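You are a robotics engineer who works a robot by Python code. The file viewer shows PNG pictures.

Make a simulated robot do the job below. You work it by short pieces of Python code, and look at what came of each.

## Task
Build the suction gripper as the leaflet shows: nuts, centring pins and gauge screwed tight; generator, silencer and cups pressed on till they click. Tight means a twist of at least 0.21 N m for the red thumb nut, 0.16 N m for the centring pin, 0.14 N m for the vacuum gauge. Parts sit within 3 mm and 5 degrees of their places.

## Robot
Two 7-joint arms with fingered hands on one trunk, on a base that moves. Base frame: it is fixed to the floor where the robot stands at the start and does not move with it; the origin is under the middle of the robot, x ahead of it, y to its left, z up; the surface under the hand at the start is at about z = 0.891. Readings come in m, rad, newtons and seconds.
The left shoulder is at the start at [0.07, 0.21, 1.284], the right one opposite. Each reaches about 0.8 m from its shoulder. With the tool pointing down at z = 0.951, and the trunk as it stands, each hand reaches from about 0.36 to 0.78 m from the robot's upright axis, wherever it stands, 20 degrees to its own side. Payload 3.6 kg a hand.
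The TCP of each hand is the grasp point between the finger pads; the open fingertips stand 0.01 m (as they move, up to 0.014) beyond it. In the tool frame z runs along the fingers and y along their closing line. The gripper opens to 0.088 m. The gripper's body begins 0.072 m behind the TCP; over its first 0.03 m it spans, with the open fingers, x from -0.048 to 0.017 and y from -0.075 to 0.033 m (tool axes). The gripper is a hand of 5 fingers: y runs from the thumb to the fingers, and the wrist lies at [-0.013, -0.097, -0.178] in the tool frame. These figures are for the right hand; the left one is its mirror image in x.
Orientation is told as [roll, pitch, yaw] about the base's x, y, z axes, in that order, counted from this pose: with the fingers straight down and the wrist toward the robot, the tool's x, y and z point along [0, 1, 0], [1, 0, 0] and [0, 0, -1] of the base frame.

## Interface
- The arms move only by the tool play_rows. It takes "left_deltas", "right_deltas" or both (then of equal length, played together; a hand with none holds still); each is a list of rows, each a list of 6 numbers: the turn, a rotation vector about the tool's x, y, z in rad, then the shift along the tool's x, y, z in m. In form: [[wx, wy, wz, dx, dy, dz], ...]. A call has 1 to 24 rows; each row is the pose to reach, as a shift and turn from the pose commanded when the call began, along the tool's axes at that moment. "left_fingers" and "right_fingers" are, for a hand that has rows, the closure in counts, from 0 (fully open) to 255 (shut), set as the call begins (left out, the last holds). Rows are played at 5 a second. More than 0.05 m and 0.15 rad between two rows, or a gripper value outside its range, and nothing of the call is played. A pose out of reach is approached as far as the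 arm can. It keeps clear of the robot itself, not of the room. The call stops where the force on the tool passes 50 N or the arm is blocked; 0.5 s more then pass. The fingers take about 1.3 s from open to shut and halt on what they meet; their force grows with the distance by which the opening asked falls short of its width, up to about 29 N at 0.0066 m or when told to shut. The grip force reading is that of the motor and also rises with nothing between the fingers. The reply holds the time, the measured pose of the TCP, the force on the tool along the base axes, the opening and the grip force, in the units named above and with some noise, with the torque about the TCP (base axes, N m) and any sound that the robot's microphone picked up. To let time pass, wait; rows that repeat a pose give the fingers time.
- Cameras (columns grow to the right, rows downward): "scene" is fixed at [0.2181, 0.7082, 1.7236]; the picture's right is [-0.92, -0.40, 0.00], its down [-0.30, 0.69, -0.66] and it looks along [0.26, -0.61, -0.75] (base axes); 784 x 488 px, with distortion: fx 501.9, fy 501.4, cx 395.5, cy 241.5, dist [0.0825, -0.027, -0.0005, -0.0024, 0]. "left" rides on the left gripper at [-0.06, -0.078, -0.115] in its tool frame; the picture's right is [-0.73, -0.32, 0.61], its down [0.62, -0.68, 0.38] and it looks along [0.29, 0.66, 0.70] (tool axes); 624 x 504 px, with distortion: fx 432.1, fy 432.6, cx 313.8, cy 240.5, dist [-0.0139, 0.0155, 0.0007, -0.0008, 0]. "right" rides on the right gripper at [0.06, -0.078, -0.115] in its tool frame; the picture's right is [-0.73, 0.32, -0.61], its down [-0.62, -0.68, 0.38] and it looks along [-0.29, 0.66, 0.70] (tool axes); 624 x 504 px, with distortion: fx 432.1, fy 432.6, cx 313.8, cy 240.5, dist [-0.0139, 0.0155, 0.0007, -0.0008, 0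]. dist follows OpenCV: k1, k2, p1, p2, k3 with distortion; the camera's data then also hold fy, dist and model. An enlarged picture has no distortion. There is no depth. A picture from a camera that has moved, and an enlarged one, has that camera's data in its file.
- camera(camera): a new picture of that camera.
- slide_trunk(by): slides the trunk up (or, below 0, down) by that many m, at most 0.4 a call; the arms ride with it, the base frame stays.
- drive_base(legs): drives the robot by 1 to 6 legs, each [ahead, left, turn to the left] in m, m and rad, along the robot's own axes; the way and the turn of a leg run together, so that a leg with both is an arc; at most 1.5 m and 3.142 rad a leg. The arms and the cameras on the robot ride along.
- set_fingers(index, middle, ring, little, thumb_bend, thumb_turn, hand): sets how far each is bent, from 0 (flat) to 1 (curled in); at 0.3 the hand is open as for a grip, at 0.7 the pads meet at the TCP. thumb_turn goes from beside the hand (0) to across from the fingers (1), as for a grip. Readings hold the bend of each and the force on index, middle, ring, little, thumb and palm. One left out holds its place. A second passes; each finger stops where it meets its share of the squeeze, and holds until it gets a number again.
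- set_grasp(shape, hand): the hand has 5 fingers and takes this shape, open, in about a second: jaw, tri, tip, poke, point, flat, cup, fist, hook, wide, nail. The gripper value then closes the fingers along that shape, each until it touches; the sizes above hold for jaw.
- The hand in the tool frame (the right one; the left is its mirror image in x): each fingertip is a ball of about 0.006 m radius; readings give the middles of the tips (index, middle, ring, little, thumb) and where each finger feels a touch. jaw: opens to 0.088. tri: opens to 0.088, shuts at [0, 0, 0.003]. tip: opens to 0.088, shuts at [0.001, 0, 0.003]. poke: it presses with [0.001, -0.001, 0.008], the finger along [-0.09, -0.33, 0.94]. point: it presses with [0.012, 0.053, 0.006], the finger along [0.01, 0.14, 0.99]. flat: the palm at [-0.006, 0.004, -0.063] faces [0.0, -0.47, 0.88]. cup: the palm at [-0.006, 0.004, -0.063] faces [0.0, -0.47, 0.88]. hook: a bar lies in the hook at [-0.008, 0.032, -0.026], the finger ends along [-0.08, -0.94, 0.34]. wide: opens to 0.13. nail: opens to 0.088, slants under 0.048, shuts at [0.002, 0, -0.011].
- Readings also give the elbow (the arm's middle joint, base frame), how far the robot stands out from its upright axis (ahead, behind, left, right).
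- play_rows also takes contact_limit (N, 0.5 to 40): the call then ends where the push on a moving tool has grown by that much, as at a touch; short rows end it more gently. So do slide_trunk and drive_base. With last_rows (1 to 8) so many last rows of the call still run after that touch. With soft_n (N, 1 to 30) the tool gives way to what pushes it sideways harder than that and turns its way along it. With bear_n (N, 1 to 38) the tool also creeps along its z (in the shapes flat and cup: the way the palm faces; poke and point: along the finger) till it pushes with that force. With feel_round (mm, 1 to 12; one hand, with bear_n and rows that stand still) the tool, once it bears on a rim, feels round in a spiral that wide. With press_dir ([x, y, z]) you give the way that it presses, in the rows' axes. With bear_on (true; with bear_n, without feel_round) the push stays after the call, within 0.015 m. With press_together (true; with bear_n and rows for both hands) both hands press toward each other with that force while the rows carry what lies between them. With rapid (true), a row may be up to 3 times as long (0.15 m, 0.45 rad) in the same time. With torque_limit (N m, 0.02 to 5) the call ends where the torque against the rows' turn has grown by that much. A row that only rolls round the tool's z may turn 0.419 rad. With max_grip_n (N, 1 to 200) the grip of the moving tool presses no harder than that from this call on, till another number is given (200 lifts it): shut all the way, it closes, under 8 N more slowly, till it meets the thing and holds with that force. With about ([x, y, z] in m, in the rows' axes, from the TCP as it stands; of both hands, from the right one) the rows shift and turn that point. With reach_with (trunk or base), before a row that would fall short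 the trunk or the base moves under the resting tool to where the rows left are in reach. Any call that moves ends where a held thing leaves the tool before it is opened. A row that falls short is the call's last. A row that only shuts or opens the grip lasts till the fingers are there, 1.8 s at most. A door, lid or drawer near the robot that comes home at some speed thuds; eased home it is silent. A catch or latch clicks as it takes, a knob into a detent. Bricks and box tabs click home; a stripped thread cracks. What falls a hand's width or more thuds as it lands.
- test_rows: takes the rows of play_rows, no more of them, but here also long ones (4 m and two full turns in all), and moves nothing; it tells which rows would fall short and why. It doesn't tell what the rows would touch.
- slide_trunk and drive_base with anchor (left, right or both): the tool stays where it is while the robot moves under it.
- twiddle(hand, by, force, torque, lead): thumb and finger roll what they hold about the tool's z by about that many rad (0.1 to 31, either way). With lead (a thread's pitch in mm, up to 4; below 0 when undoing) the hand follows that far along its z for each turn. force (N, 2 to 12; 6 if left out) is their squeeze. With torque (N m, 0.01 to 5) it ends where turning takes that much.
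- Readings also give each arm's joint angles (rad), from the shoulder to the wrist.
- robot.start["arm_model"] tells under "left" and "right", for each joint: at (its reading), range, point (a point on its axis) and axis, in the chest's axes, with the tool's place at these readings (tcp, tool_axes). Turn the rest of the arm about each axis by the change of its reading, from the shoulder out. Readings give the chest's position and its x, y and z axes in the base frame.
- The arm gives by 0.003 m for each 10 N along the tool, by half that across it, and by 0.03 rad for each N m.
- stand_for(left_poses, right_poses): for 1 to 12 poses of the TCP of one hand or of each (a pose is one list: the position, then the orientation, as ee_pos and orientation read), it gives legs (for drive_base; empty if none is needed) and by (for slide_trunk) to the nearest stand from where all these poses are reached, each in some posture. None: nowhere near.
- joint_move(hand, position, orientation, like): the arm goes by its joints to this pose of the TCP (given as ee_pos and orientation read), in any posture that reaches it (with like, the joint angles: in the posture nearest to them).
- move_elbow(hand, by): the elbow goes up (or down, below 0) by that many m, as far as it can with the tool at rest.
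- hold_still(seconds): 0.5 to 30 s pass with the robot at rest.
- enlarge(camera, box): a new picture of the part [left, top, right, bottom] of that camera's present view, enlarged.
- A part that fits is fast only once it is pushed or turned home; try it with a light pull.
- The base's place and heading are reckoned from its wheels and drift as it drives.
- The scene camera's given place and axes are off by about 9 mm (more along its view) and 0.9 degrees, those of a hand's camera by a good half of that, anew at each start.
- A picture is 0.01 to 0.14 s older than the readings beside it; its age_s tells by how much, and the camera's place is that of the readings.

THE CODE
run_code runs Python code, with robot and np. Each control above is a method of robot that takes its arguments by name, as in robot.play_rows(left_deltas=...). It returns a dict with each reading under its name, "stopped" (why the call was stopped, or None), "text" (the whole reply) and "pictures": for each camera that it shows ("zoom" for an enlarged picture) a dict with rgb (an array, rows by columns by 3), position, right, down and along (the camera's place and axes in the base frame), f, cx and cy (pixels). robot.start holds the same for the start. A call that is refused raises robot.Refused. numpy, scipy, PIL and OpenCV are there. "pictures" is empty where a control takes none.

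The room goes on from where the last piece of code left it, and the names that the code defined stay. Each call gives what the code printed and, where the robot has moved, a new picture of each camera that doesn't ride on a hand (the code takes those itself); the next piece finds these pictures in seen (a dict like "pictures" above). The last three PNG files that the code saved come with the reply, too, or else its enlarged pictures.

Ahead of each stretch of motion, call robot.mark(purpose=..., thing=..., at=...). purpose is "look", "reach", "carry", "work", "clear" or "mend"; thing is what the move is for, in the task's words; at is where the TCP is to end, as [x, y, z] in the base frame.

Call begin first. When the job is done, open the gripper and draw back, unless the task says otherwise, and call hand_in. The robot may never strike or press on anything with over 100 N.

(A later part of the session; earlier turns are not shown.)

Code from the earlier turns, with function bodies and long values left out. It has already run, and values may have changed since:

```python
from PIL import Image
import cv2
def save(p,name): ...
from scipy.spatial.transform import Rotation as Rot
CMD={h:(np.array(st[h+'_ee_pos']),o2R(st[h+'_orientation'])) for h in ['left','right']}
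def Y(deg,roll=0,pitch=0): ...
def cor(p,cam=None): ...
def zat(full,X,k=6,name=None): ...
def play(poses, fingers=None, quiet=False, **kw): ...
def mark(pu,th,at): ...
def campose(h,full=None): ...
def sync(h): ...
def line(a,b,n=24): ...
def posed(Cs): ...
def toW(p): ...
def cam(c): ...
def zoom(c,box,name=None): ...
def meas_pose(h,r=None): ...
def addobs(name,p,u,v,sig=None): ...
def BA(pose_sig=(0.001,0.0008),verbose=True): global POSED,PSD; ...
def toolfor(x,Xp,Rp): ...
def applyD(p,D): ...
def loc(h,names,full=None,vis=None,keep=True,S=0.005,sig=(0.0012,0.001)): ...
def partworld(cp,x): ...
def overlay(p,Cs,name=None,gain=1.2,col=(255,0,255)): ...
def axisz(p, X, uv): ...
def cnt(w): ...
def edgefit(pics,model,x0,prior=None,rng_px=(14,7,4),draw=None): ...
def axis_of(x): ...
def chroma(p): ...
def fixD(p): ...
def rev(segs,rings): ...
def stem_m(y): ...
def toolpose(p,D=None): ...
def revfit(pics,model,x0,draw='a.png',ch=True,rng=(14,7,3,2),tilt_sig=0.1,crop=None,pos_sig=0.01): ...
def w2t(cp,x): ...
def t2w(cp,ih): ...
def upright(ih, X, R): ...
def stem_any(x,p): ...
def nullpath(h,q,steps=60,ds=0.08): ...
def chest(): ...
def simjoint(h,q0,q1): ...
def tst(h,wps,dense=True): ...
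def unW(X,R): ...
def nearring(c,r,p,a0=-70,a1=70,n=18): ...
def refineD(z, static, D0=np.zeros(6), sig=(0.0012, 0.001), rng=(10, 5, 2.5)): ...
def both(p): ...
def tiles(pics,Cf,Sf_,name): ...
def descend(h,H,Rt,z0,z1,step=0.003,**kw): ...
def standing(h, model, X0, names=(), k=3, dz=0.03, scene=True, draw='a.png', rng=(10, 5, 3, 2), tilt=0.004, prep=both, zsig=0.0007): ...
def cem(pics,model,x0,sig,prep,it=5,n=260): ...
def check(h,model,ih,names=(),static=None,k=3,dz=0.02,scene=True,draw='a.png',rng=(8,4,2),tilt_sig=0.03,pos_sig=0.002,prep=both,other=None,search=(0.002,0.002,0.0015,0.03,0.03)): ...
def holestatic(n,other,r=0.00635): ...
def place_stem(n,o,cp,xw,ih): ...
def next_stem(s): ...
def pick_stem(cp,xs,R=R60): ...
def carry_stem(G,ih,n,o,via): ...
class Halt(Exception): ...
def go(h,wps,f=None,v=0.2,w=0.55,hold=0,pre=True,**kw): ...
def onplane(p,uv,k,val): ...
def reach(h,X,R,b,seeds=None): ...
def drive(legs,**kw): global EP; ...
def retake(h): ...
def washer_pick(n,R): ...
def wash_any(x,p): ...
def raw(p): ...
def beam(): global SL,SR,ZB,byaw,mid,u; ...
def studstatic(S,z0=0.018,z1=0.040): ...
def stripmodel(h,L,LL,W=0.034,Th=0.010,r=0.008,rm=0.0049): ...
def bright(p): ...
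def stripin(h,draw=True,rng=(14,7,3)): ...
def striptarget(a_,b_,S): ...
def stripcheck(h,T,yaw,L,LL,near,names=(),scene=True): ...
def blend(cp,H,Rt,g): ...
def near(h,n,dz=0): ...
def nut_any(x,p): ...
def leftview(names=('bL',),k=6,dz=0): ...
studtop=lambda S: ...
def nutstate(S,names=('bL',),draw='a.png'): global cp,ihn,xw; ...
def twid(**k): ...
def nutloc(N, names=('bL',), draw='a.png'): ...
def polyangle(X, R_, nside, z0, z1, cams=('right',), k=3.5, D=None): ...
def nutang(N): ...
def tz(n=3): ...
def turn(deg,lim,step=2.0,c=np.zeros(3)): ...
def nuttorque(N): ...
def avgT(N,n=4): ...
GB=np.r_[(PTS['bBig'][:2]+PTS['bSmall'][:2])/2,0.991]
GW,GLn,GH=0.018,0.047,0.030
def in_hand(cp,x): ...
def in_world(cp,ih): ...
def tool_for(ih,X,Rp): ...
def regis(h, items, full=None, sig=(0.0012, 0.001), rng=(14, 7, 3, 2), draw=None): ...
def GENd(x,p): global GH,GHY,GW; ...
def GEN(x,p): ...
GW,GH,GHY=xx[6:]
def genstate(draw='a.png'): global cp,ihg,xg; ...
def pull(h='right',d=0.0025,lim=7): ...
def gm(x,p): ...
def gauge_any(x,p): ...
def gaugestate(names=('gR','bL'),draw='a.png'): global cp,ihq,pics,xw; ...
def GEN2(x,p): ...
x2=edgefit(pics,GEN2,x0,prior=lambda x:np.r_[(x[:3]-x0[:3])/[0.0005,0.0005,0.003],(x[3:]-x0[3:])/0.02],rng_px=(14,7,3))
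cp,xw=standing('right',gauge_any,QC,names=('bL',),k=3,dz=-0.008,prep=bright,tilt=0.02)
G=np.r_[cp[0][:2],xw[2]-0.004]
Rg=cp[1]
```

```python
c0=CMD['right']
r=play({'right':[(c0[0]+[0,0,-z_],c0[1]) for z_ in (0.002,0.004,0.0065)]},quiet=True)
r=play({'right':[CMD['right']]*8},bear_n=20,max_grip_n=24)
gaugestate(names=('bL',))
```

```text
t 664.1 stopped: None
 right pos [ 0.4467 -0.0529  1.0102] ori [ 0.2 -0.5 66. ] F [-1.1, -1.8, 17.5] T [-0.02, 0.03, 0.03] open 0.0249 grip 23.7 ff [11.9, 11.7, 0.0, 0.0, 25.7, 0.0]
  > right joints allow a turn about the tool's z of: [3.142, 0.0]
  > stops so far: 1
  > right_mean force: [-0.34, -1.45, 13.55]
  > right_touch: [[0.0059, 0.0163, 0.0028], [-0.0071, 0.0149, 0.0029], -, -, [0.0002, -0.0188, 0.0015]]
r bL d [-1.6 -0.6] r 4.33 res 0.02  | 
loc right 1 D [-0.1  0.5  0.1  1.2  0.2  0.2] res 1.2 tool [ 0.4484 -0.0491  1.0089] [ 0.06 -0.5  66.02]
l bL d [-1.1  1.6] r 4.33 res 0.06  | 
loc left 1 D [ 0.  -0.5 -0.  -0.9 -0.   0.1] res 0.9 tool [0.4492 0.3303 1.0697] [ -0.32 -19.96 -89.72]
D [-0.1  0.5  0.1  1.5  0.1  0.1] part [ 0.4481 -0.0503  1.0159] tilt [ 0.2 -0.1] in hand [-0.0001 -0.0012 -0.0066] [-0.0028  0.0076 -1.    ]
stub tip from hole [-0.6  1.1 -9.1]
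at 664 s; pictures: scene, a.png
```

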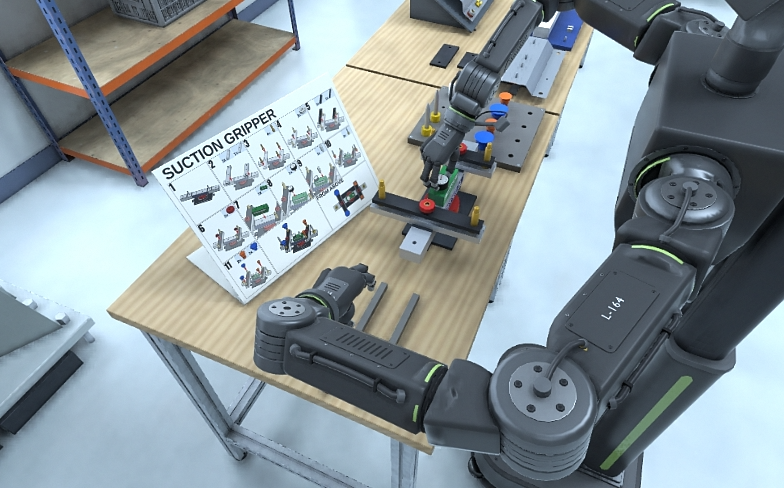

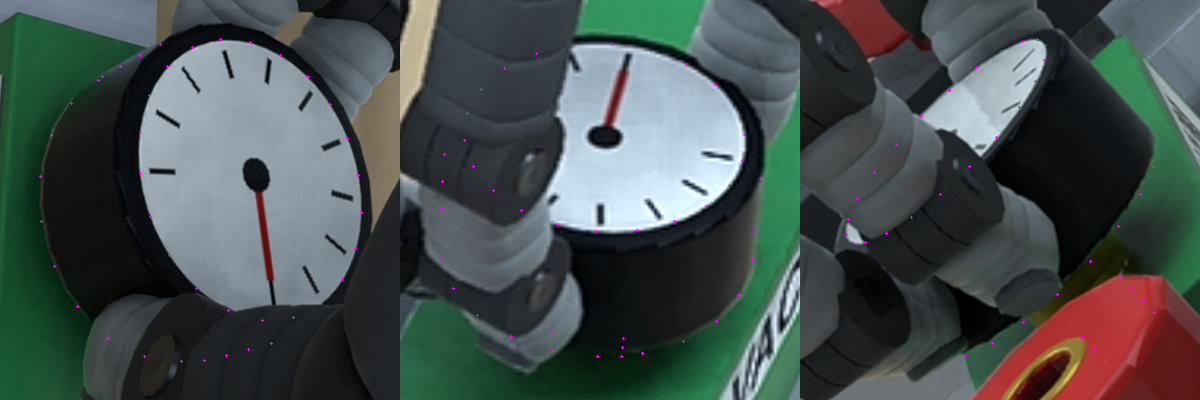

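```python
def genpose(draw='a.png'):
    sf=cam('scene'); zs=zat(sf,GB+[0,0.0,-0.01],8,'b.png'); ps=cor(zs); ps['sc']=1.3
    full=cam('right'); cp2,D=loc('right',['bL'],full,keep=False)
    pl=leftview(k=5)(np.r_[GB,0,0,0]); pr=applyD(cor(zat(full,GB+[-0.018,0.01,-0.015],1.8)),D); save(pr,'c.png')
    def G3(x,p):
        R=Rot.from_rotvec(x[3:6]).as_matrix()
        if p['cam']=='right': L=[line([-GW,GLn,0],[-0.003,GLn,0]),line([-GW,GLn,0],[-GW,-0.03,0]),line([-GW,GLn,-GH],[-GW,-0.03,-GH]),line([-GW,GLn,0],[-GW,GLn,-GH],10)]
        elif p['cam']=='scene': L=[line([-GW,GLn,0],[GW,GLn,0]),line([-GW,GLn,0],[-GW,-GLn,0]),line([-GW,-GLn,0],[-0.008,-GLn,0],10),line([0.009,-GLn,0],[GW,-GLn,0],8),line([-GW,GLn,0],[-GW,GLn,-GH],10),line([-GW,GLn,-GH],[0.0,GLn,-GH]),line([-GW,GLn,-GH],[-GW,-GLn,-GH])]
        else: L=[line([-GW,GLn,0],[-GW,-GLn,0]),line([-GW,GLn,0],[-0.008,GLn,0])]
        return [C@R.T+x[:3] for C in L]
    x0=np.r_[0.4484,-0.0743,0.991,0,0,-0.006]; pics=[pr,ps,pl]
    x2=edgefit(pics,G3,x0,prior=lambda x:np.r_[(x[:3]-x0[:3])/[0.0003,0.0003,0.003],(x[3:]-x0[3:])/[0.03,0.01,0.003]],rng_px=(14,7,3)); print(x2[:3],np.degrees(x2[3:]))
    tiles(pics,lambda p:G3(x0,p),lambda p:[],draw)
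genpose()
```

```text
r bL d [-1.6 -0.6] r 4.33 res 0.02  | 
loc right 1 D [-0.1  0.5  0.1  1.2  0.2  0.2] res 1.2 tool [ 0.4484 -0.0491  1.0089] [ 0.06 -0.5  66.02]
l bL d [-1.1  1.6] r 4.33 res 0.06  | 
loc left 1 D [ 0.  -0.5 -0.  -0.9 -0.   0.1] res 0.9 tool [0.4492 0.3303 1.0697] [ -0.32 -19.96 -89.72]
[ 0.4474 -0.0737  0.9916] [-0.6244 -0.7828 -0.0757]
at 664 s; pictures: b.png, c.png, a.png
```

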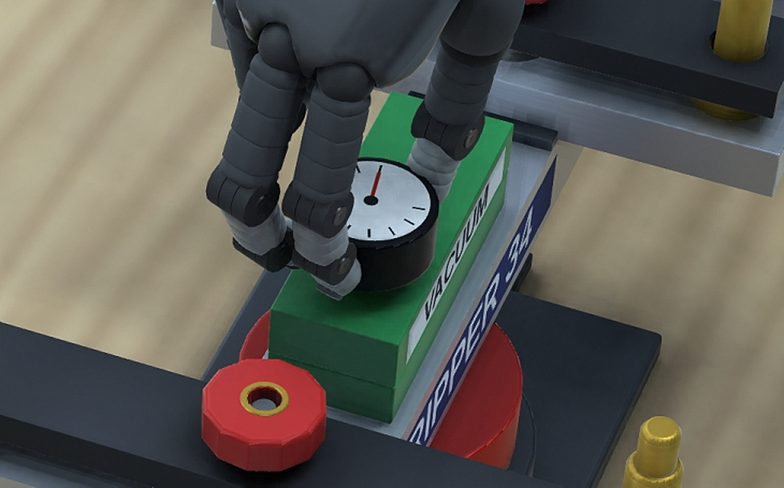

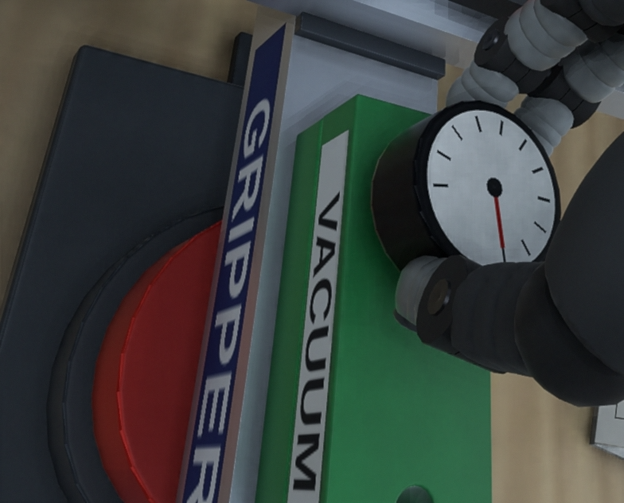

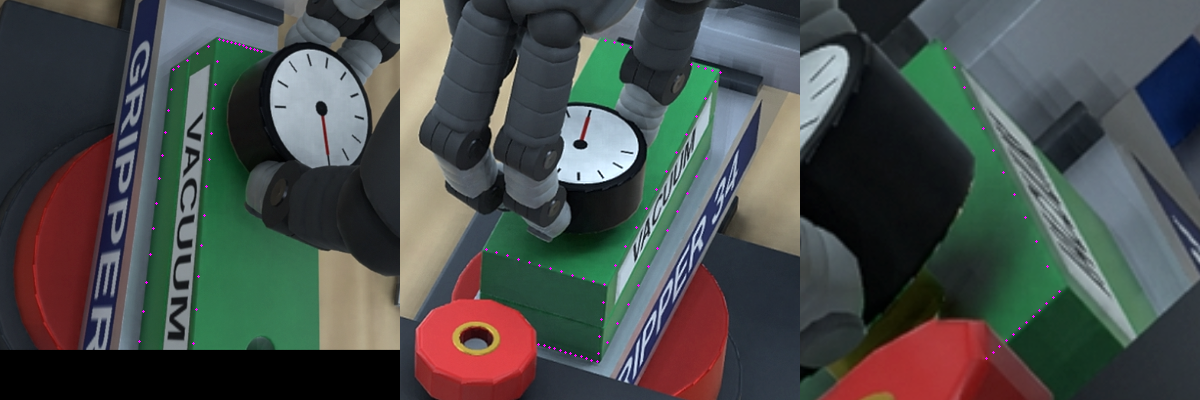

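```python
c0=CMD['right']
r=play({'right':[(c0[0]+[0.0002,-0.0005*min(i,4),0],c0[1]) for i in range(1,9)]},bear_n=27,max_grip_n=29)
genpose()
```

```text
t 665.9 stopped: None
 right pos [ 0.448  -0.0544  1.0077] ori [ 0.1 -0.8 65.8] F [0.6, -1.0, 25.0] T [0.02, -0.04, -0.09] open 0.0240 grip 29.2 ff [14.7, 16.5, 0.1, 0.0, 30.8, 0.1]
  > right joints allow a turn about the tool's z of: [2.967, 0.0]
  > stops so far: 1
  > right_mean force: [0.67, -0.29, 24.19]
  > right_touch: [[0.0082, 0.0148, 0.0032], [-0.005, 0.0161, 0.0044], -, -, [0.0001, -0.0183, 0.0026]]
r bL d [-0.9  0.2] r 4.38 res 0.02  | 
loc right 1 D [-0.2  0.3  0.   0.7  0.5  0.2] res 0.7 tool [ 0.4485 -0.0506  1.0088] [ 0.09 -0.82 65.82]
l bL d [-1.   1.5] r 4.32 res 0.05  | 
loc left 1 D [ 0.  -0.5 -0.  -0.8 -0.   0.1] res 0.8 tool [0.4492 0.3307 1.0697] [ -0.32 -19.98 -89.73]
[ 0.4474 -0.0743  0.9911] [-0.6573 -0.0436 -0.2493]
at 666 s; pictures: scene, b.png, c.png, a.png
```

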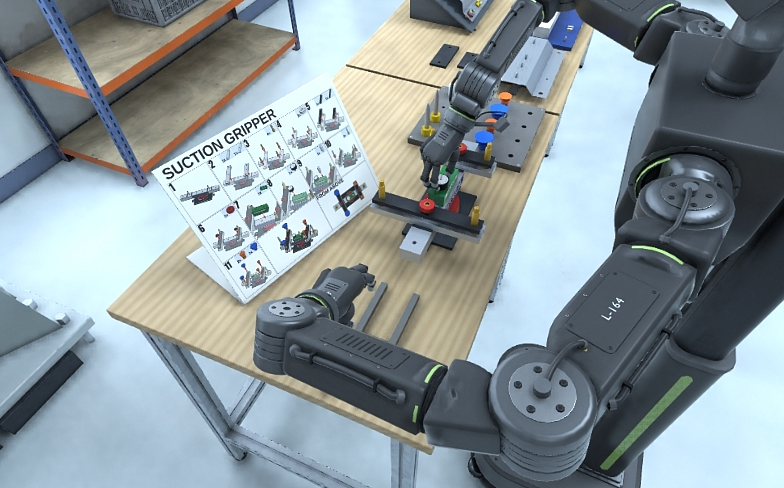

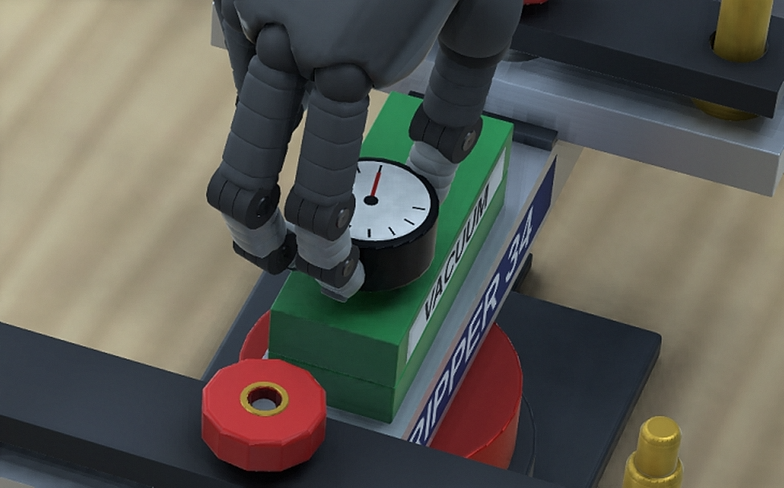

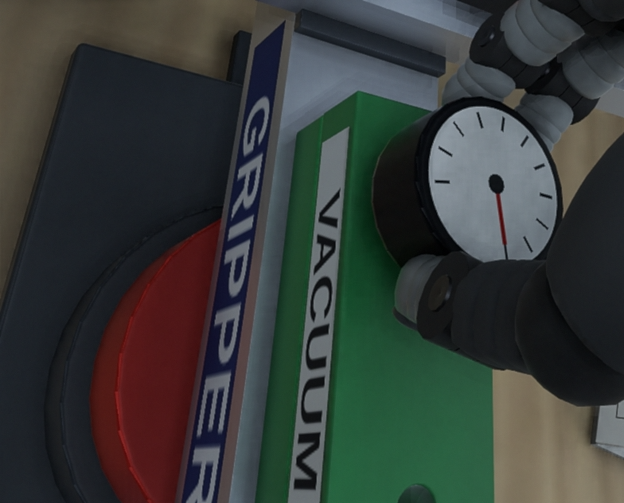

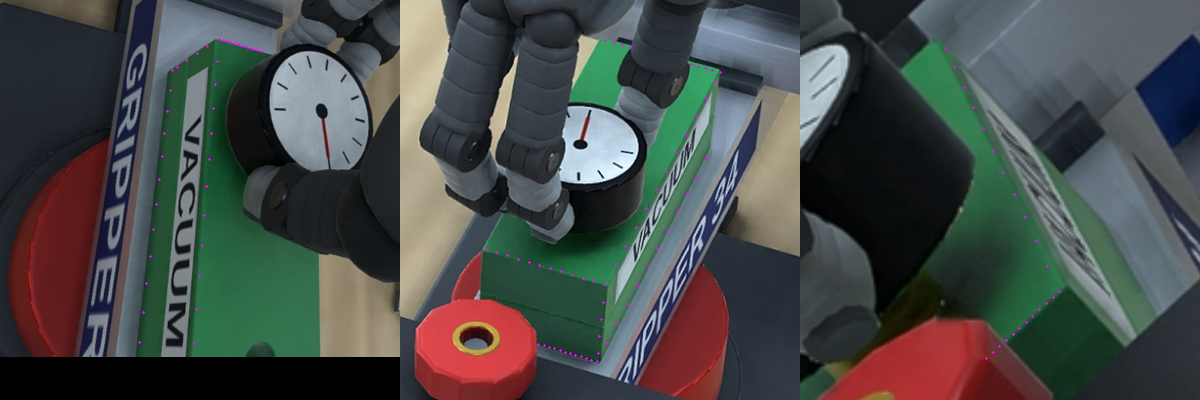

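```python
c0=sync('right')
r=play({'right':[(c0[0]+[0,0.0005*i/5,0.0135*i/5],c0[1]) for i in (1,2,3,4,5,5)]},max_grip_n=20); print('dz',campose('right')[0]-c0[0])
r=pull(d=0.004)
gaugestate(names=('bL',))
```

```text
t 667.2 stopped: None
 right pos [ 0.4476 -0.0545  1.0098] ori [ 0.3 -0.4 65.9] F [-0.8, 0.2, -0.7] T [0.04, 0.02, 0.01] open 0.0244 grip 20.0 ff [9.8, 10.4, 0.0, 0.0, 18.3, 0.0]
  > right joints allow a turn about the tool's z of: [3.142, 0.0]
  > stops so far: 1
  > right_touch: [[0.0077, 0.016, 0.0026], [-0.0052, 0.0162, 0.0036], -, -, [0.0002, -0.0171, 0.0017]]
dz [0.001  0.0003 0.0008]
pull: F [0.0, 0.3, -1.8] [0.08, 0.15, -2.14] dz 5.0 []
r bL d [-0.2  0.1] r 4.36 res 0.02  | 
loc right 1 D [-0.   0.   0.   0.1  0.1  0. ] res 0.1 tool [ 0.4491 -0.0513  1.0145] [ 0.25 -0.35 65.99]
l bL d [0.8 2.8] r 4.30 res 0.05  | 
loc left 1 D [ 0.8  0.  -0.1  0.  -1.3 -0.1] res 1.3 tool [0.4501 0.3305 1.0697] [ -0.31 -19.9  -89.66]
D [-0.1  0.1 -0.   0.3  0.3  0.2] part [ 0.4489 -0.0522  1.0201] tilt [ 0.6 -0.8] in hand [ 0.0002 -0.0009 -0.0056] [-0.0113 -0.0028 -0.9999]
stub tip from hole [-0.  -0.4 -4.9]
at 668 s; pictures: scene, a.png
```

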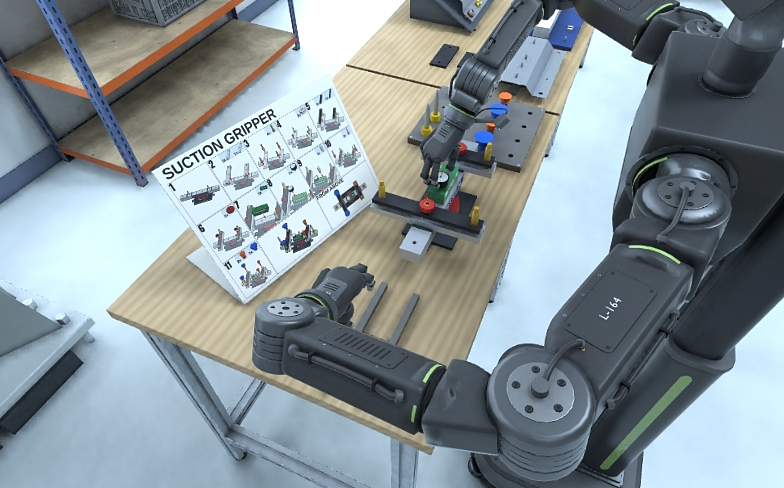

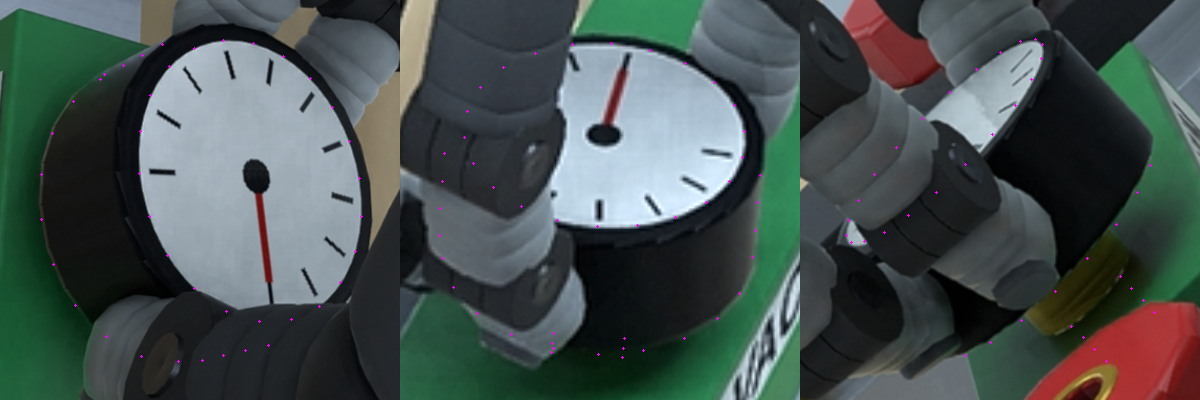

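```python
c0=CMD['right']
r=play({'right':[(c0[0]+[0,0,z_],c0[1]) for z_ in (0.003,0.007,0.012,0.016,0.019,0.019,0.019)]})
def G3(x,p):
    R=Rot.from_rotvec(x[3:6]).as_matrix()
    if p['cam']=='right': L=[line([-GW,GLn,0],[-0.003,GLn,0]),line([-GW,GLn,0],[-GW,-0.03,0]),line([-GW,GLn,-GH],[-GW,-0.03,-GH]),line([-GW,GLn,0],[-GW,GLn,-GH],10),line([GW,-0.005,0],[GW,-0.03,0],10)]
    elif p['cam']=='scene': L=[line([-GW,GLn,0],[GW,GLn,0]),line([-GW,GLn,0],[-GW,-GLn,0]),line([-GW,-GLn,0],[-0.008,-GLn,0],10),line([0.009,-GLn,0],[GW,-GLn,0],8),line([-GW,GLn,0],[-GW,GLn,-GH],10),line([GW,GLn,0],[GW,GLn,-GH],10),line([-GW,GLn,-GH],[0.0,GLn,-GH]),line([-GW,GLn,-GH],[-GW,-GLn,-GH])]
    else: L=[line([-GW,GLn,0],[-GW,-GLn,0]),line([-GW,GLn,0],[GW,GLn,0]),line([-GW,GLn,0],[-GW,GLn,-GH])]
    return [C@R.T+x[:3] for C in L]
def genpose(dz=0,draw='a.png'):
    global cp,x2
    x0=np.r_[0.4484,-0.0743,0.991+dz,0,0,-0.006]
    sf=cam('scene'); zs=zat(sf,x0[:3]+[0,0.0,-0.01],8,'b.png'); ps=cor(zs); ps['sc']=1.3
    full=cam('right'); cp,D=loc('right',['bL'],full,keep=False)
    pl=leftview(k=5)(x0); pr=applyD(cor(zat(full,x0[:3]+[-0.018,0.01,-0.015],1.8)),D); save(pl,'c.png'); pics=[pr,ps,pl]
    x2=edgefit(pics,G3,x0,prior=lambda x:np.r_[(x[:3]-x0[:3])/[0.002,0.002,0.003],(x[3:]-x0[3:])/[0.03,0.02,0.02]],rng_px=(14,7,3)); print('off',((x2[:3]-[0.4484,-0.0743,0.991])*1e3).round(1),np.degrees(x2[3:]).round(2))
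    tiles(pics,lambda p:G3(x2,p),lambda p:[],draw)
genpose(0.023)
```

```text
t 669.8 stopped: None
 right pos [ 0.4476 -0.0553  1.0324] ori [ 0.3 -0.3 66. ] F [-0.6, -0.2, -1.9] T [-0.02, -0.01, -0.02] open 0.0241 grip 19.8 ff [9.7, 9.5, 0.0, 0.0, 18.4, 0.1]
  > right joints allow a turn about the tool's z of: [3.142, 0.0]
  > stops so far: 1
  > right_mean force: [-0.31, -0.06, -2.02]
  > right_touch: [[0.0065, 0.0157, 0.0035], [-0.0064, 0.0164, 0.003], -, -, [0.0001, -0.0183, 0.002]]
r bL d [-0.8 -0.6] r 4.35 res 0.02  | 
loc right 1 D [ 0.   0.2  0.1  0.6 -0.1  0.1] res 0.6 tool [ 0.4488 -0.0515  1.0326] [ 0.24 -0.31 65.97]
l bL d [0.8 2.8] r 4.28 res 0.06  | 
loc left 1 D [ 0.8  0.  -0.1  0.  -1.3 -0.1] res 1.3 tool [0.4501 0.3305 1.0696] [ -0.31 -19.9  -89.66]
off [-1.9 -0.3 23.1] [-0.9  -1.1  -0.63]
at 670 s; pictures: scene, b.png, c.png, a.png
```

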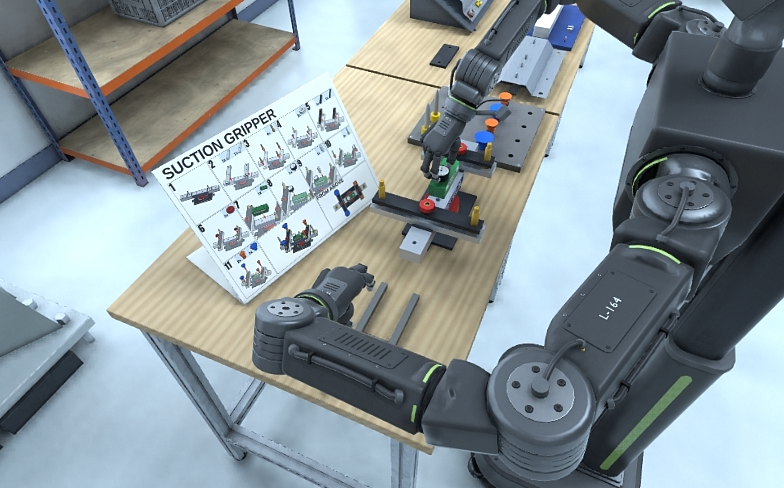

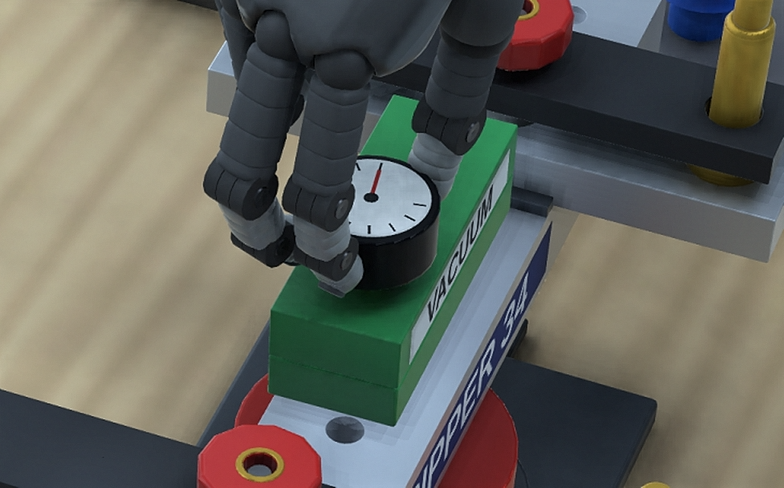

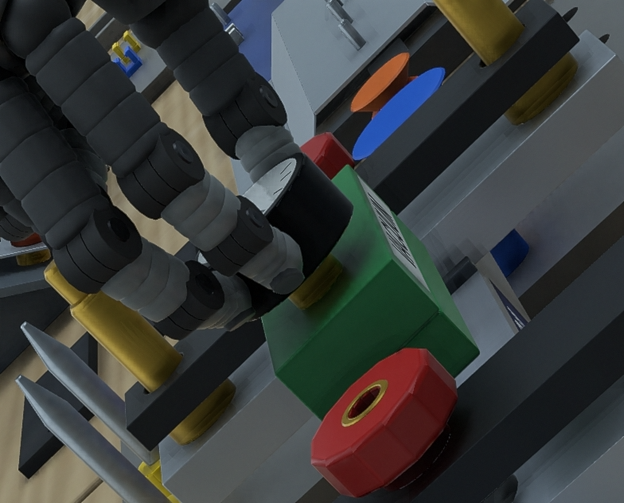

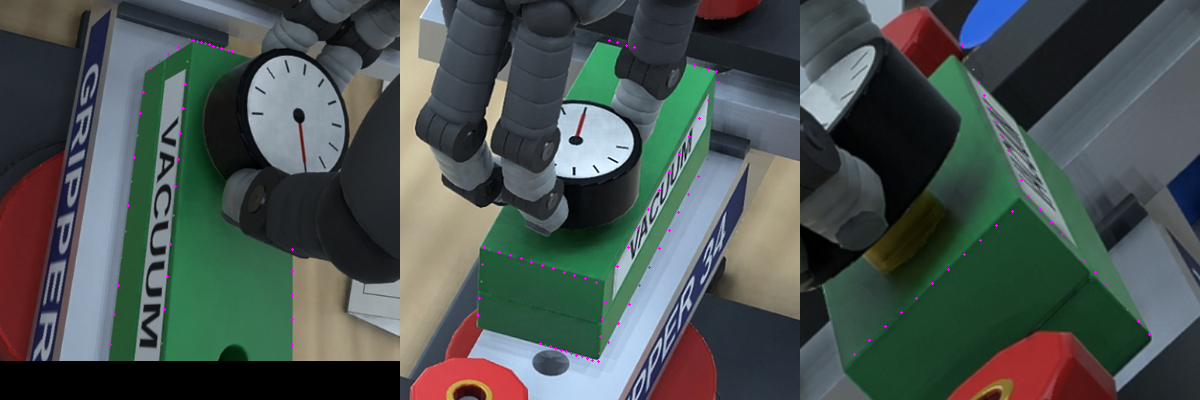

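```python
c0=CMD['right']
r=descend('right',c0[0]-[0,0,0.023],c0[1],0.023,0.0,step=0.003,contact_limit=4)
gaugestate(names=('bL',))
```

```text
t 672.1 stopped: None
 right pos [ 0.4479 -0.054   1.011 ] ori [ 0.3 -0.3 66. ] F [0.4, 2.6, 1.3] T [0.01, -0.01, 0.04] open 0.0245 grip 20.0 ff [10.3, 10.3, 0.0, 0.1, 18.2, 0.0]
  > right joints allow a turn about the tool's z of: [3.142, 0.0]
  > stops so far: 1
  > right_touch: [[0.0073, 0.0164, 0.0029], [-0.0058, 0.0162, 0.0031], -, -, [0.0001, -0.0176, 0.0018]]
r bL d [-0.7  1.1] r 4.37 res 0.02  | 
loc right 1 D [-0.4  0.2  0.   0.5  0.9  0.3] res 0.9 tool [ 0.4489 -0.0505  1.0106] [ 0.23 -0.44 66.04]
l bL d [0.7 2.9] r 4.31 res 0.05  | 
loc left 1 D [ 0.8 -0.  -0.1 -0.  -1.4 -0.1] res 1.4 tool [0.4498 0.3309 1.0696] [ -0.28 -19.91 -89.66]
D [-0.4  0.3 -0.   0.9  1.   0.2] part [ 0.4484 -0.0513  1.017 ] tilt [ 0.1 -0.4] in hand [ 0.0005 -0.0009 -0.006 ] [ 0.0002  0.0026 -1.    ]
stub tip from hole [-0.2  0.2 -8. ]
at 672 s; pictures: scene, a.png
```

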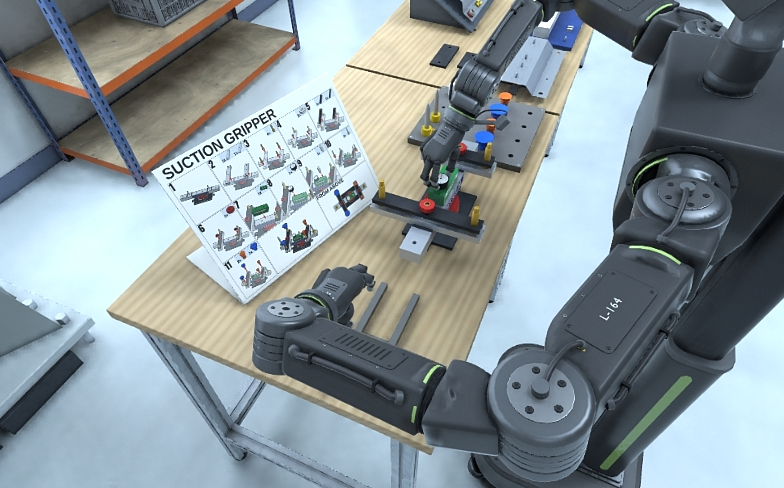

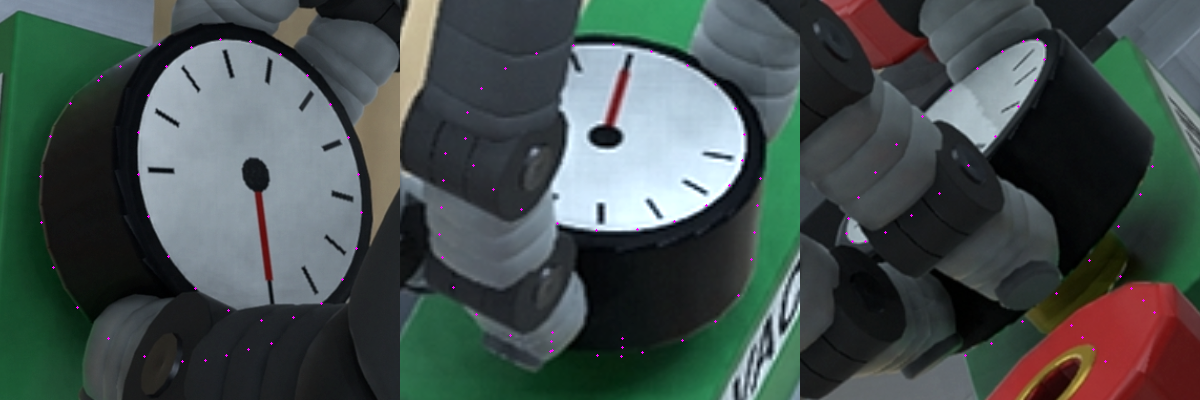

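```python
r=play({'right':[CMD['right']]*8},bear_n=22,max_grip_n=24)
gaugestate(names=('bL',))
```

```text
t 673.8 stopped: None
 right pos [ 0.4477 -0.055   1.0078] ori [ 0.2 -0.7 65.8] F [0.6, 0.8, 19.9] T [-0.03, -0.01, -0.07] open 0.0254 grip 23.8 ff [13.3, 14.2, 0.1, 0.1, 24.2, 0.1]
  > right joints allow a turn about the tool's z of: [2.967, 0.0]
  > stops so far: 1
  > right_mean force: [0.95, 1.24, 14.86]
  > right_touch: [[0.0067, 0.016, 0.0027], [-0.0046, 0.0158, 0.0048], -, -, [-0.0001, -0.0184, 0.0025]]
r bL d [-0.1  0.5] r 4.36 res 0.02  | 
loc right 1 D [-0.1  0.  -0.   0.   0.3  0.1] res 0.3 tool [ 0.4488 -0.0503  1.0076] [ 0.11 -0.72 65.99]
l bL d [0.5 0.5] r 4.35 res 0.06  | 
loc left 1 D [ 0.2  0.1 -0.   0.2 -0.4 -0.1] res 0.4 tool [0.4492 0.332  1.0702] [ -0.15 -19.95 -89.84]
D [-0.1  0.1 -0.   0.4  0.   0. ] part [ 0.4479 -0.051   1.0159] tilt [ 0.1 -0.2] in hand [ 0.0006 -0.0012 -0.0079] [-0.0011  0.0111 -0.9999]
stub tip from hole [-0.8  0.4 -9.1]
at 674 s; pictures: scene, a.png
```

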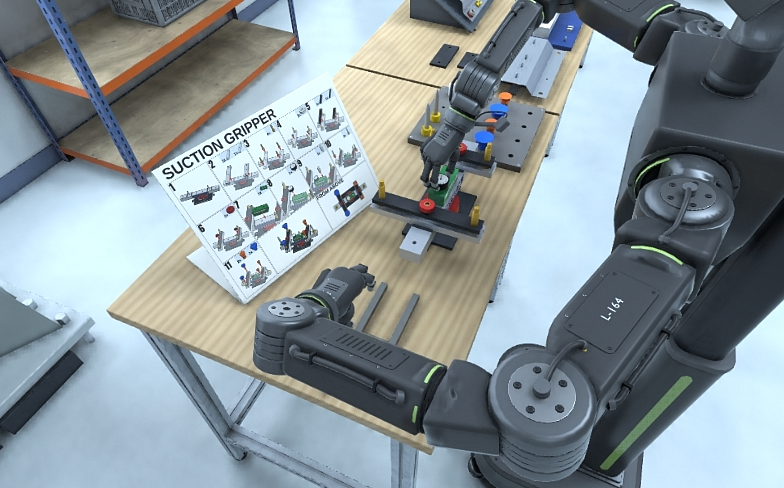

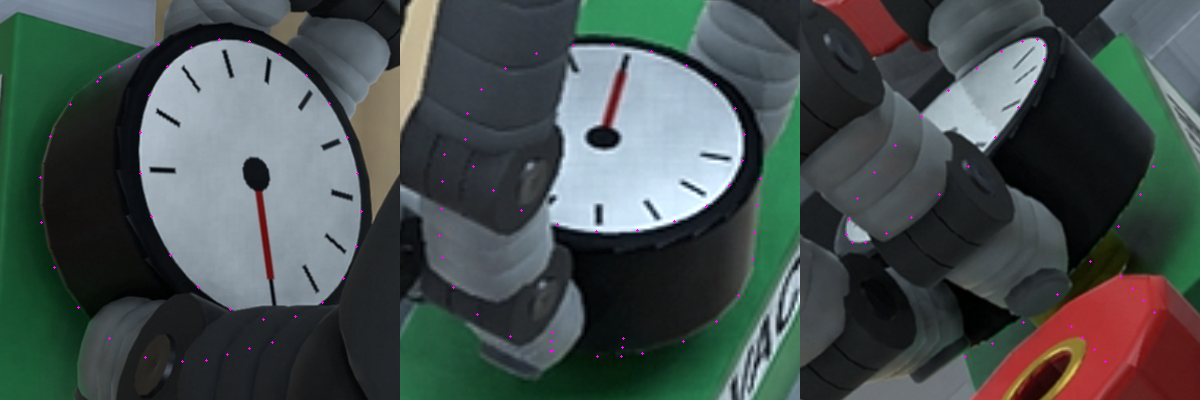

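```python
zs=zat(cam('scene'),GB,6,'b.png')
im=zs['rgb']
def crop(im,u,v,s=24,k=8,marks=[]):
    c=cv2.resize(im[v-s:v+s,u-s:u+s],None,fx=k,fy=k,interpolation=cv2.INTER_CUBIC)
    cv2.drawMarker(c,(s*k+k//2,s*k+k//2),(255,0,255),cv2.MARKER_CROSS,14,1); return c
Image.fromarray(np.hstack([crop(im,*uv) for uv in [(392,151),(484,175),(393,337),(388,398)]])).save('a.png')
print(zs['f']/np.linalg.norm(zs['position']-GB)/1000,'px/mm')
```

```text
2.749245605937305 px/mm
at 674 s; pictures: b.png, a.png
```

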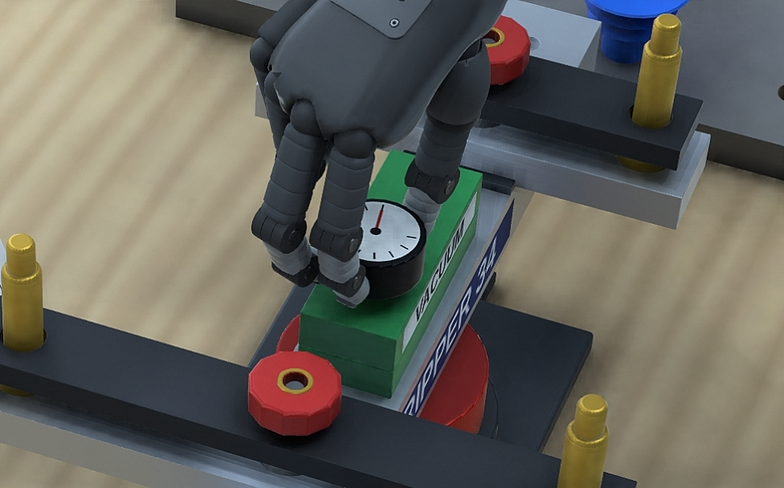

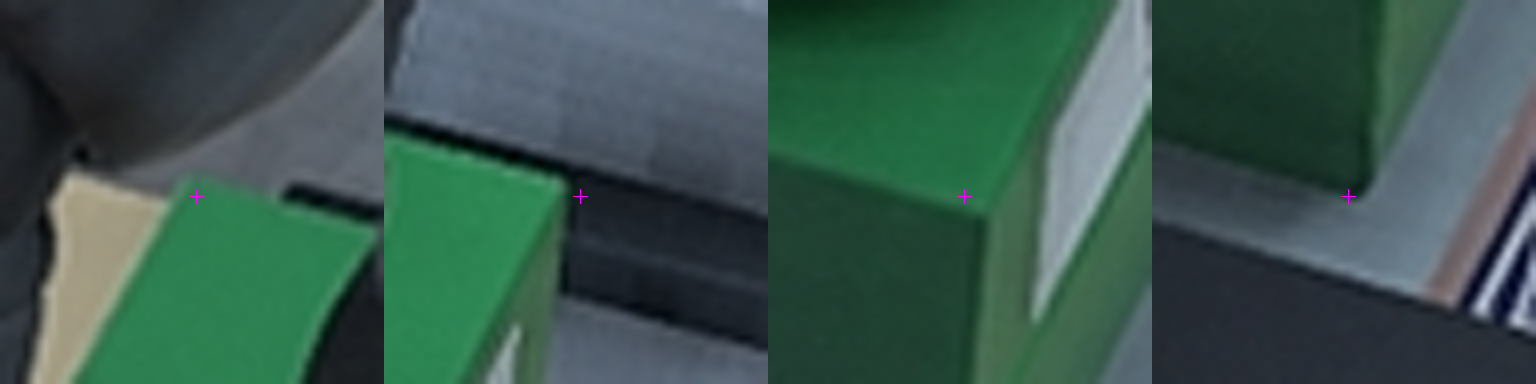

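```python
c0=cp; CMD['right']=(cp[0]-[0,0,0.009],cp[1])   # the commanded pose lies deeper by the push
r=play({'right':[(c0[0]+[0,0,-0.006],c0[1]),(c0[0]+[0,0,-0.002],c0[1]),(c0[0]+[0,0,0.001],c0[1])]})
c0=sync('right')
play({'right':[c0]*2},fingers={'right':cnt(0.054)},quiet=True)
GG=np.array([0.4484,-0.0785,0.980])
mark('mend','generator',GG)
w=[(np.array([0.4484,-0.052,1.014]),Y(35)),(np.array([0.4484,-0.062,1.012]),Y(6)),(GG+[0,0.002,0.018],Y(0)),(GG,Y(0))]
r=go('right',w,hold=1,v=0.1)
full=cam('right'); save(full,'a.png'); zs=zat(cam('scene'),GB,6,'b.png'); print(campose('right')[0])
```

```text
t 674.8 stopped: None
 right pos [ 0.4474 -0.0546  1.0105] ori [ 0.4 -0.4 65.9] F [-1.1, 3.6, -1.6] T [0.08, 0.0, -0.04] open 0.0254 grip 24.1 ff [13.4, 12.1, 0.0, 0.0, 21.3, 0.0]
  > right joints allow a turn about the tool's z of: [3.142, 0.0]
  > stops so far: 1
  > right_touch: [[0.007, 0.0162, 0.0028], [-0.0055, 0.0168, 0.0024], -, -, [-0.0004, -0.0183, 0.0013]]
t 679.9 stopped: None
 right pos [ 0.448  -0.0828  0.979 ] ori [-0.1 -0.1  0.2] F [0.3, 0.3, -1.7] T [-0.01, 0.0, 0.0] open 0.0536 grip 0.0 ff [0.1, 0.0, 0.0, 0.0, 0.0, 0.0]
  > right joints allow a turn about the tool's z of: [1.745, -1.047]
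  > stops so far: 1
[ 0.4498 -0.0789  0.9797]
at 680 s; pictures: scene, a.png, b.png
```

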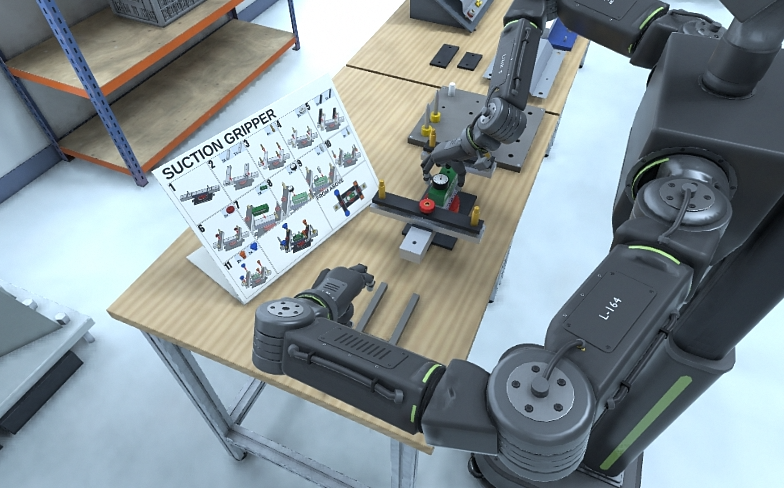

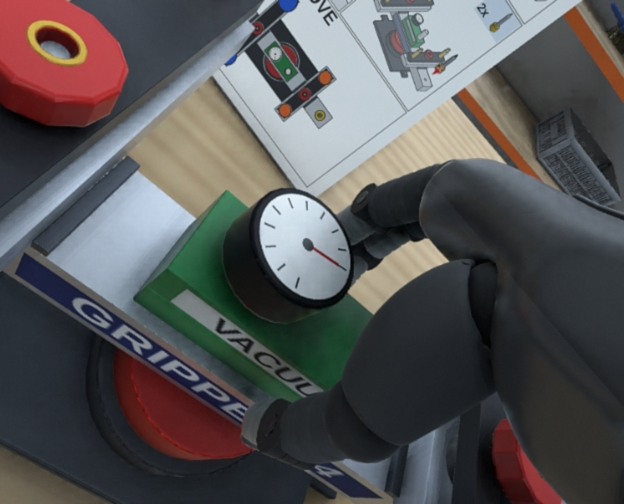

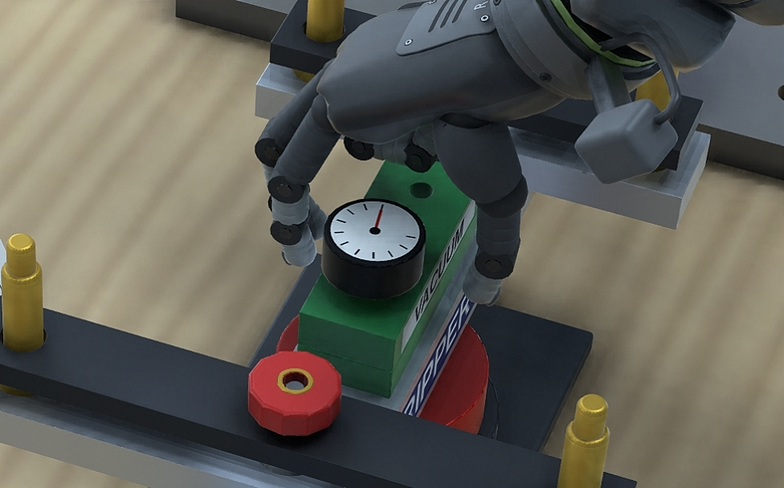

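```python
r=play({'right':[CMD['right']]*4},fingers={'right':255},max_grip_n=22)
r=play({'right':[CMD['right']]*8},bear_n=19)
zs=zat(cam('scene'),GB,6,'b.png'); im=zs['rgb']
Image.fromarray(np.hstack([crop(im,*uv) for uv in [(392,151),(484,175),(393,337),(388,398)]])).save('a.png')
```

```text
t 682.0 stopped: None
 right pos [ 0.4484 -0.0832  0.9793] ori [-0.1  0.1  0.3] F [-0.7, -0.1, 0.4] T [-0.01, 0.03, -0.02] open 0.0271 grip 22.1 ff [11.3, 9.6, 0.0, 0.0, 20.9, 0.1]
  > right joints allow a turn about the tool's z of: [1.745, -1.047]
  > stops so far: 1
  > right_mean force: [0.17, 0.11, 0.05]
  > right_touch: [[0.0075, 0.0167, 0.0036], [-0.0075, 0.0156, 0.0029], -, -, [-0.0004, -0.0202, 0.0025]]
t 683.8 stopped: None
 right pos [ 0.4493 -0.0841  0.9778] ori [ 0.1 -0.4  0. ] F [0.5, -2.2, 18.7] T [0.0, 0.0, -0.08] open 0.0268 grip 22.0 ff [12.7, 11.1, 0.1, 0.0, 23.4, 0.1]
  > right joints allow a turn about the tool's z of: [1.745, -1.047]
  > heard: snap
  > stops so far: 1
  > right_mean force: [-0.45, -2.04, 16.32]
  > right_touch: [[0.0078, 0.0162, 0.0027], [-0.0072, 0.0164, 0.0031], -, -, [0.0002, -0.0205, 0.0019]]
at 684 s; pictures: scene, b.png, a.png
```

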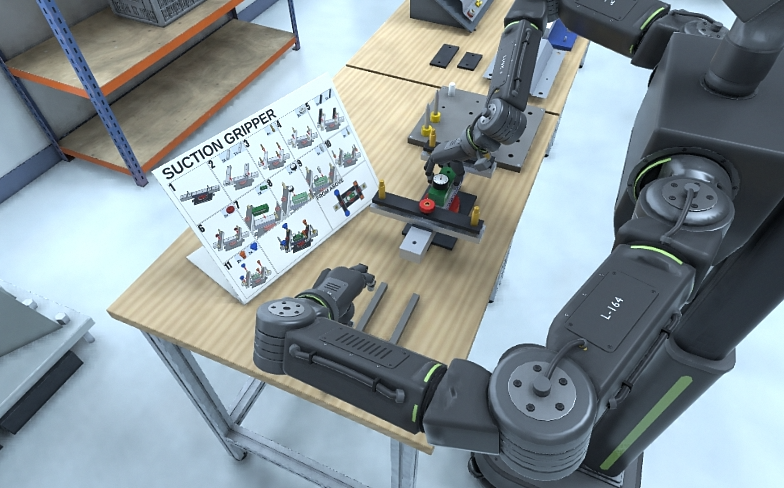

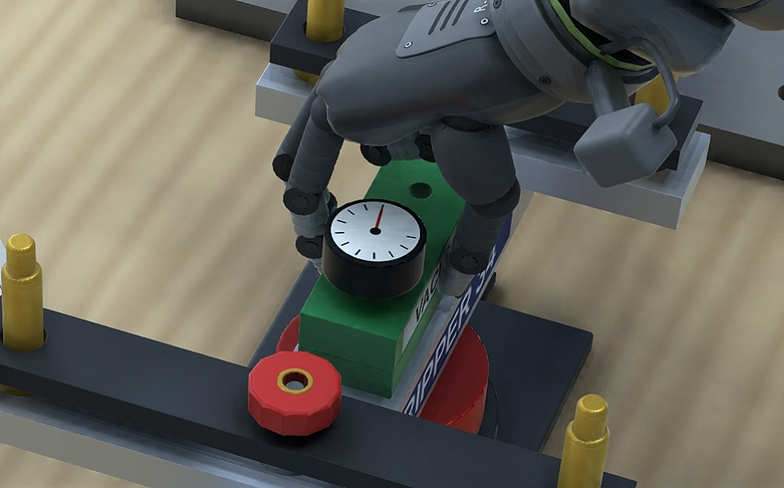

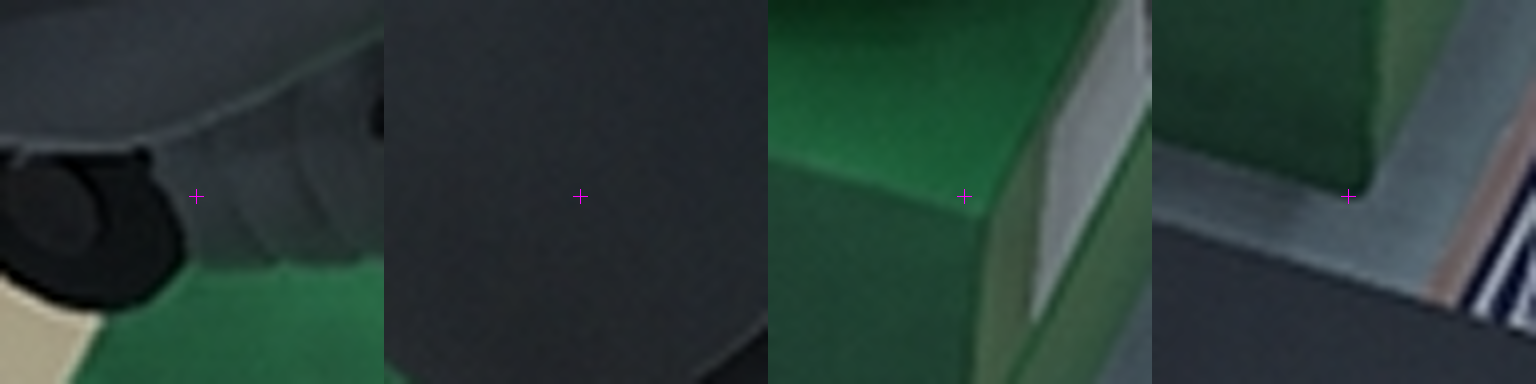

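```python
r=pull(d=0.0098)
```

```text
pull: F [0.1, 0.8, -2.8] [0.02, 1.36, -1.69] dz 0.8 []
at 685 s; pictures: scene
```

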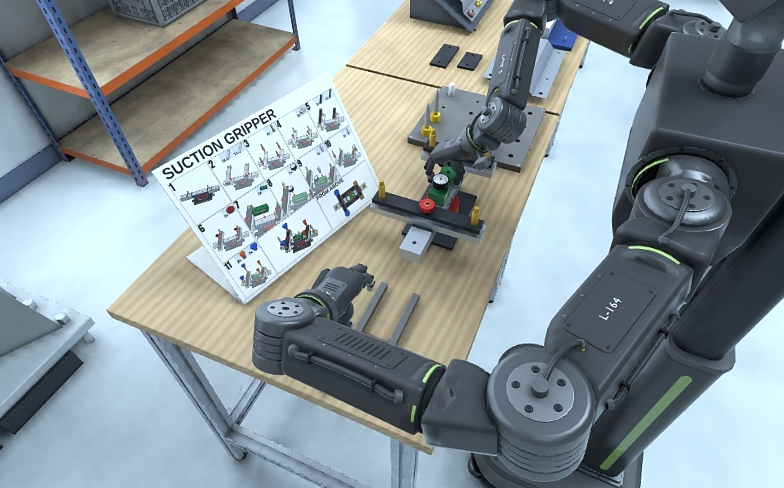

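```python
r=pull(d=0.0011)
if r['right_mean force'][2]<-3.2 and 'pop' not in r['text']:
    c0=sync('right')
    play({'right':[(c0[0]+[0,0,-0.0015],c0[1])]*2},fingers={'right':cnt(0.054)},quiet=True)
    QC=np.array([0.4481,-0.0510,1.0157])
    mark('reach','vacuum gauge',QC+[0,0,-0.004])
    w=[(c0[0]+[0,0.001,0.018],Y(2)),(QC+[0,-0.012,-0.005],Y(14)),(QC+[0,0,-0.004],Y(28))]
    r=go('right',w,hold=2,v=0.08)
    cp,xw=standing('right',gauge_any,QC,names=(),k=3,dz=-0.008,prep=bright,tilt=0.005); print('gauge in tool',w2t(cp,xw))
```

```text
pull: F [-1.2, 1.1, -4.9] [-1.12, 1.95, -4.56] dz 0.3 []
t 689.0 stopped: None
 right pos [ 0.447  -0.0558  1.0142] ori [ 0.  -0.2 27.8] F [-0.4, 0.8, -0.2] T [0.02, -0.02, 0.0] open 0.0550 grip 0.1 ff [0.1, 0.0, 0.1, 0.0, 0.1, 0.1]
  > right joints allow a turn about the tool's z of: [2.443, -0.698]
  > stops so far: 1
  > right_mean force: [0.75, 0.06, 0.37]
D [-0.   0.3 -0.1  1.1  0.4  1.1] part [ 0.4478 -0.0506  1.0162] d [-0.3  0.4  0.5] tilt [0.2 0. ] tool [ 0.4492 -0.0521  1.0139]
gauge in tool (array([ 0.0019, -0.0005, -0.0023]), array([-0.0023,  0.0069, -1.    ]))
at 689 s; pictures: scene, a.png
```

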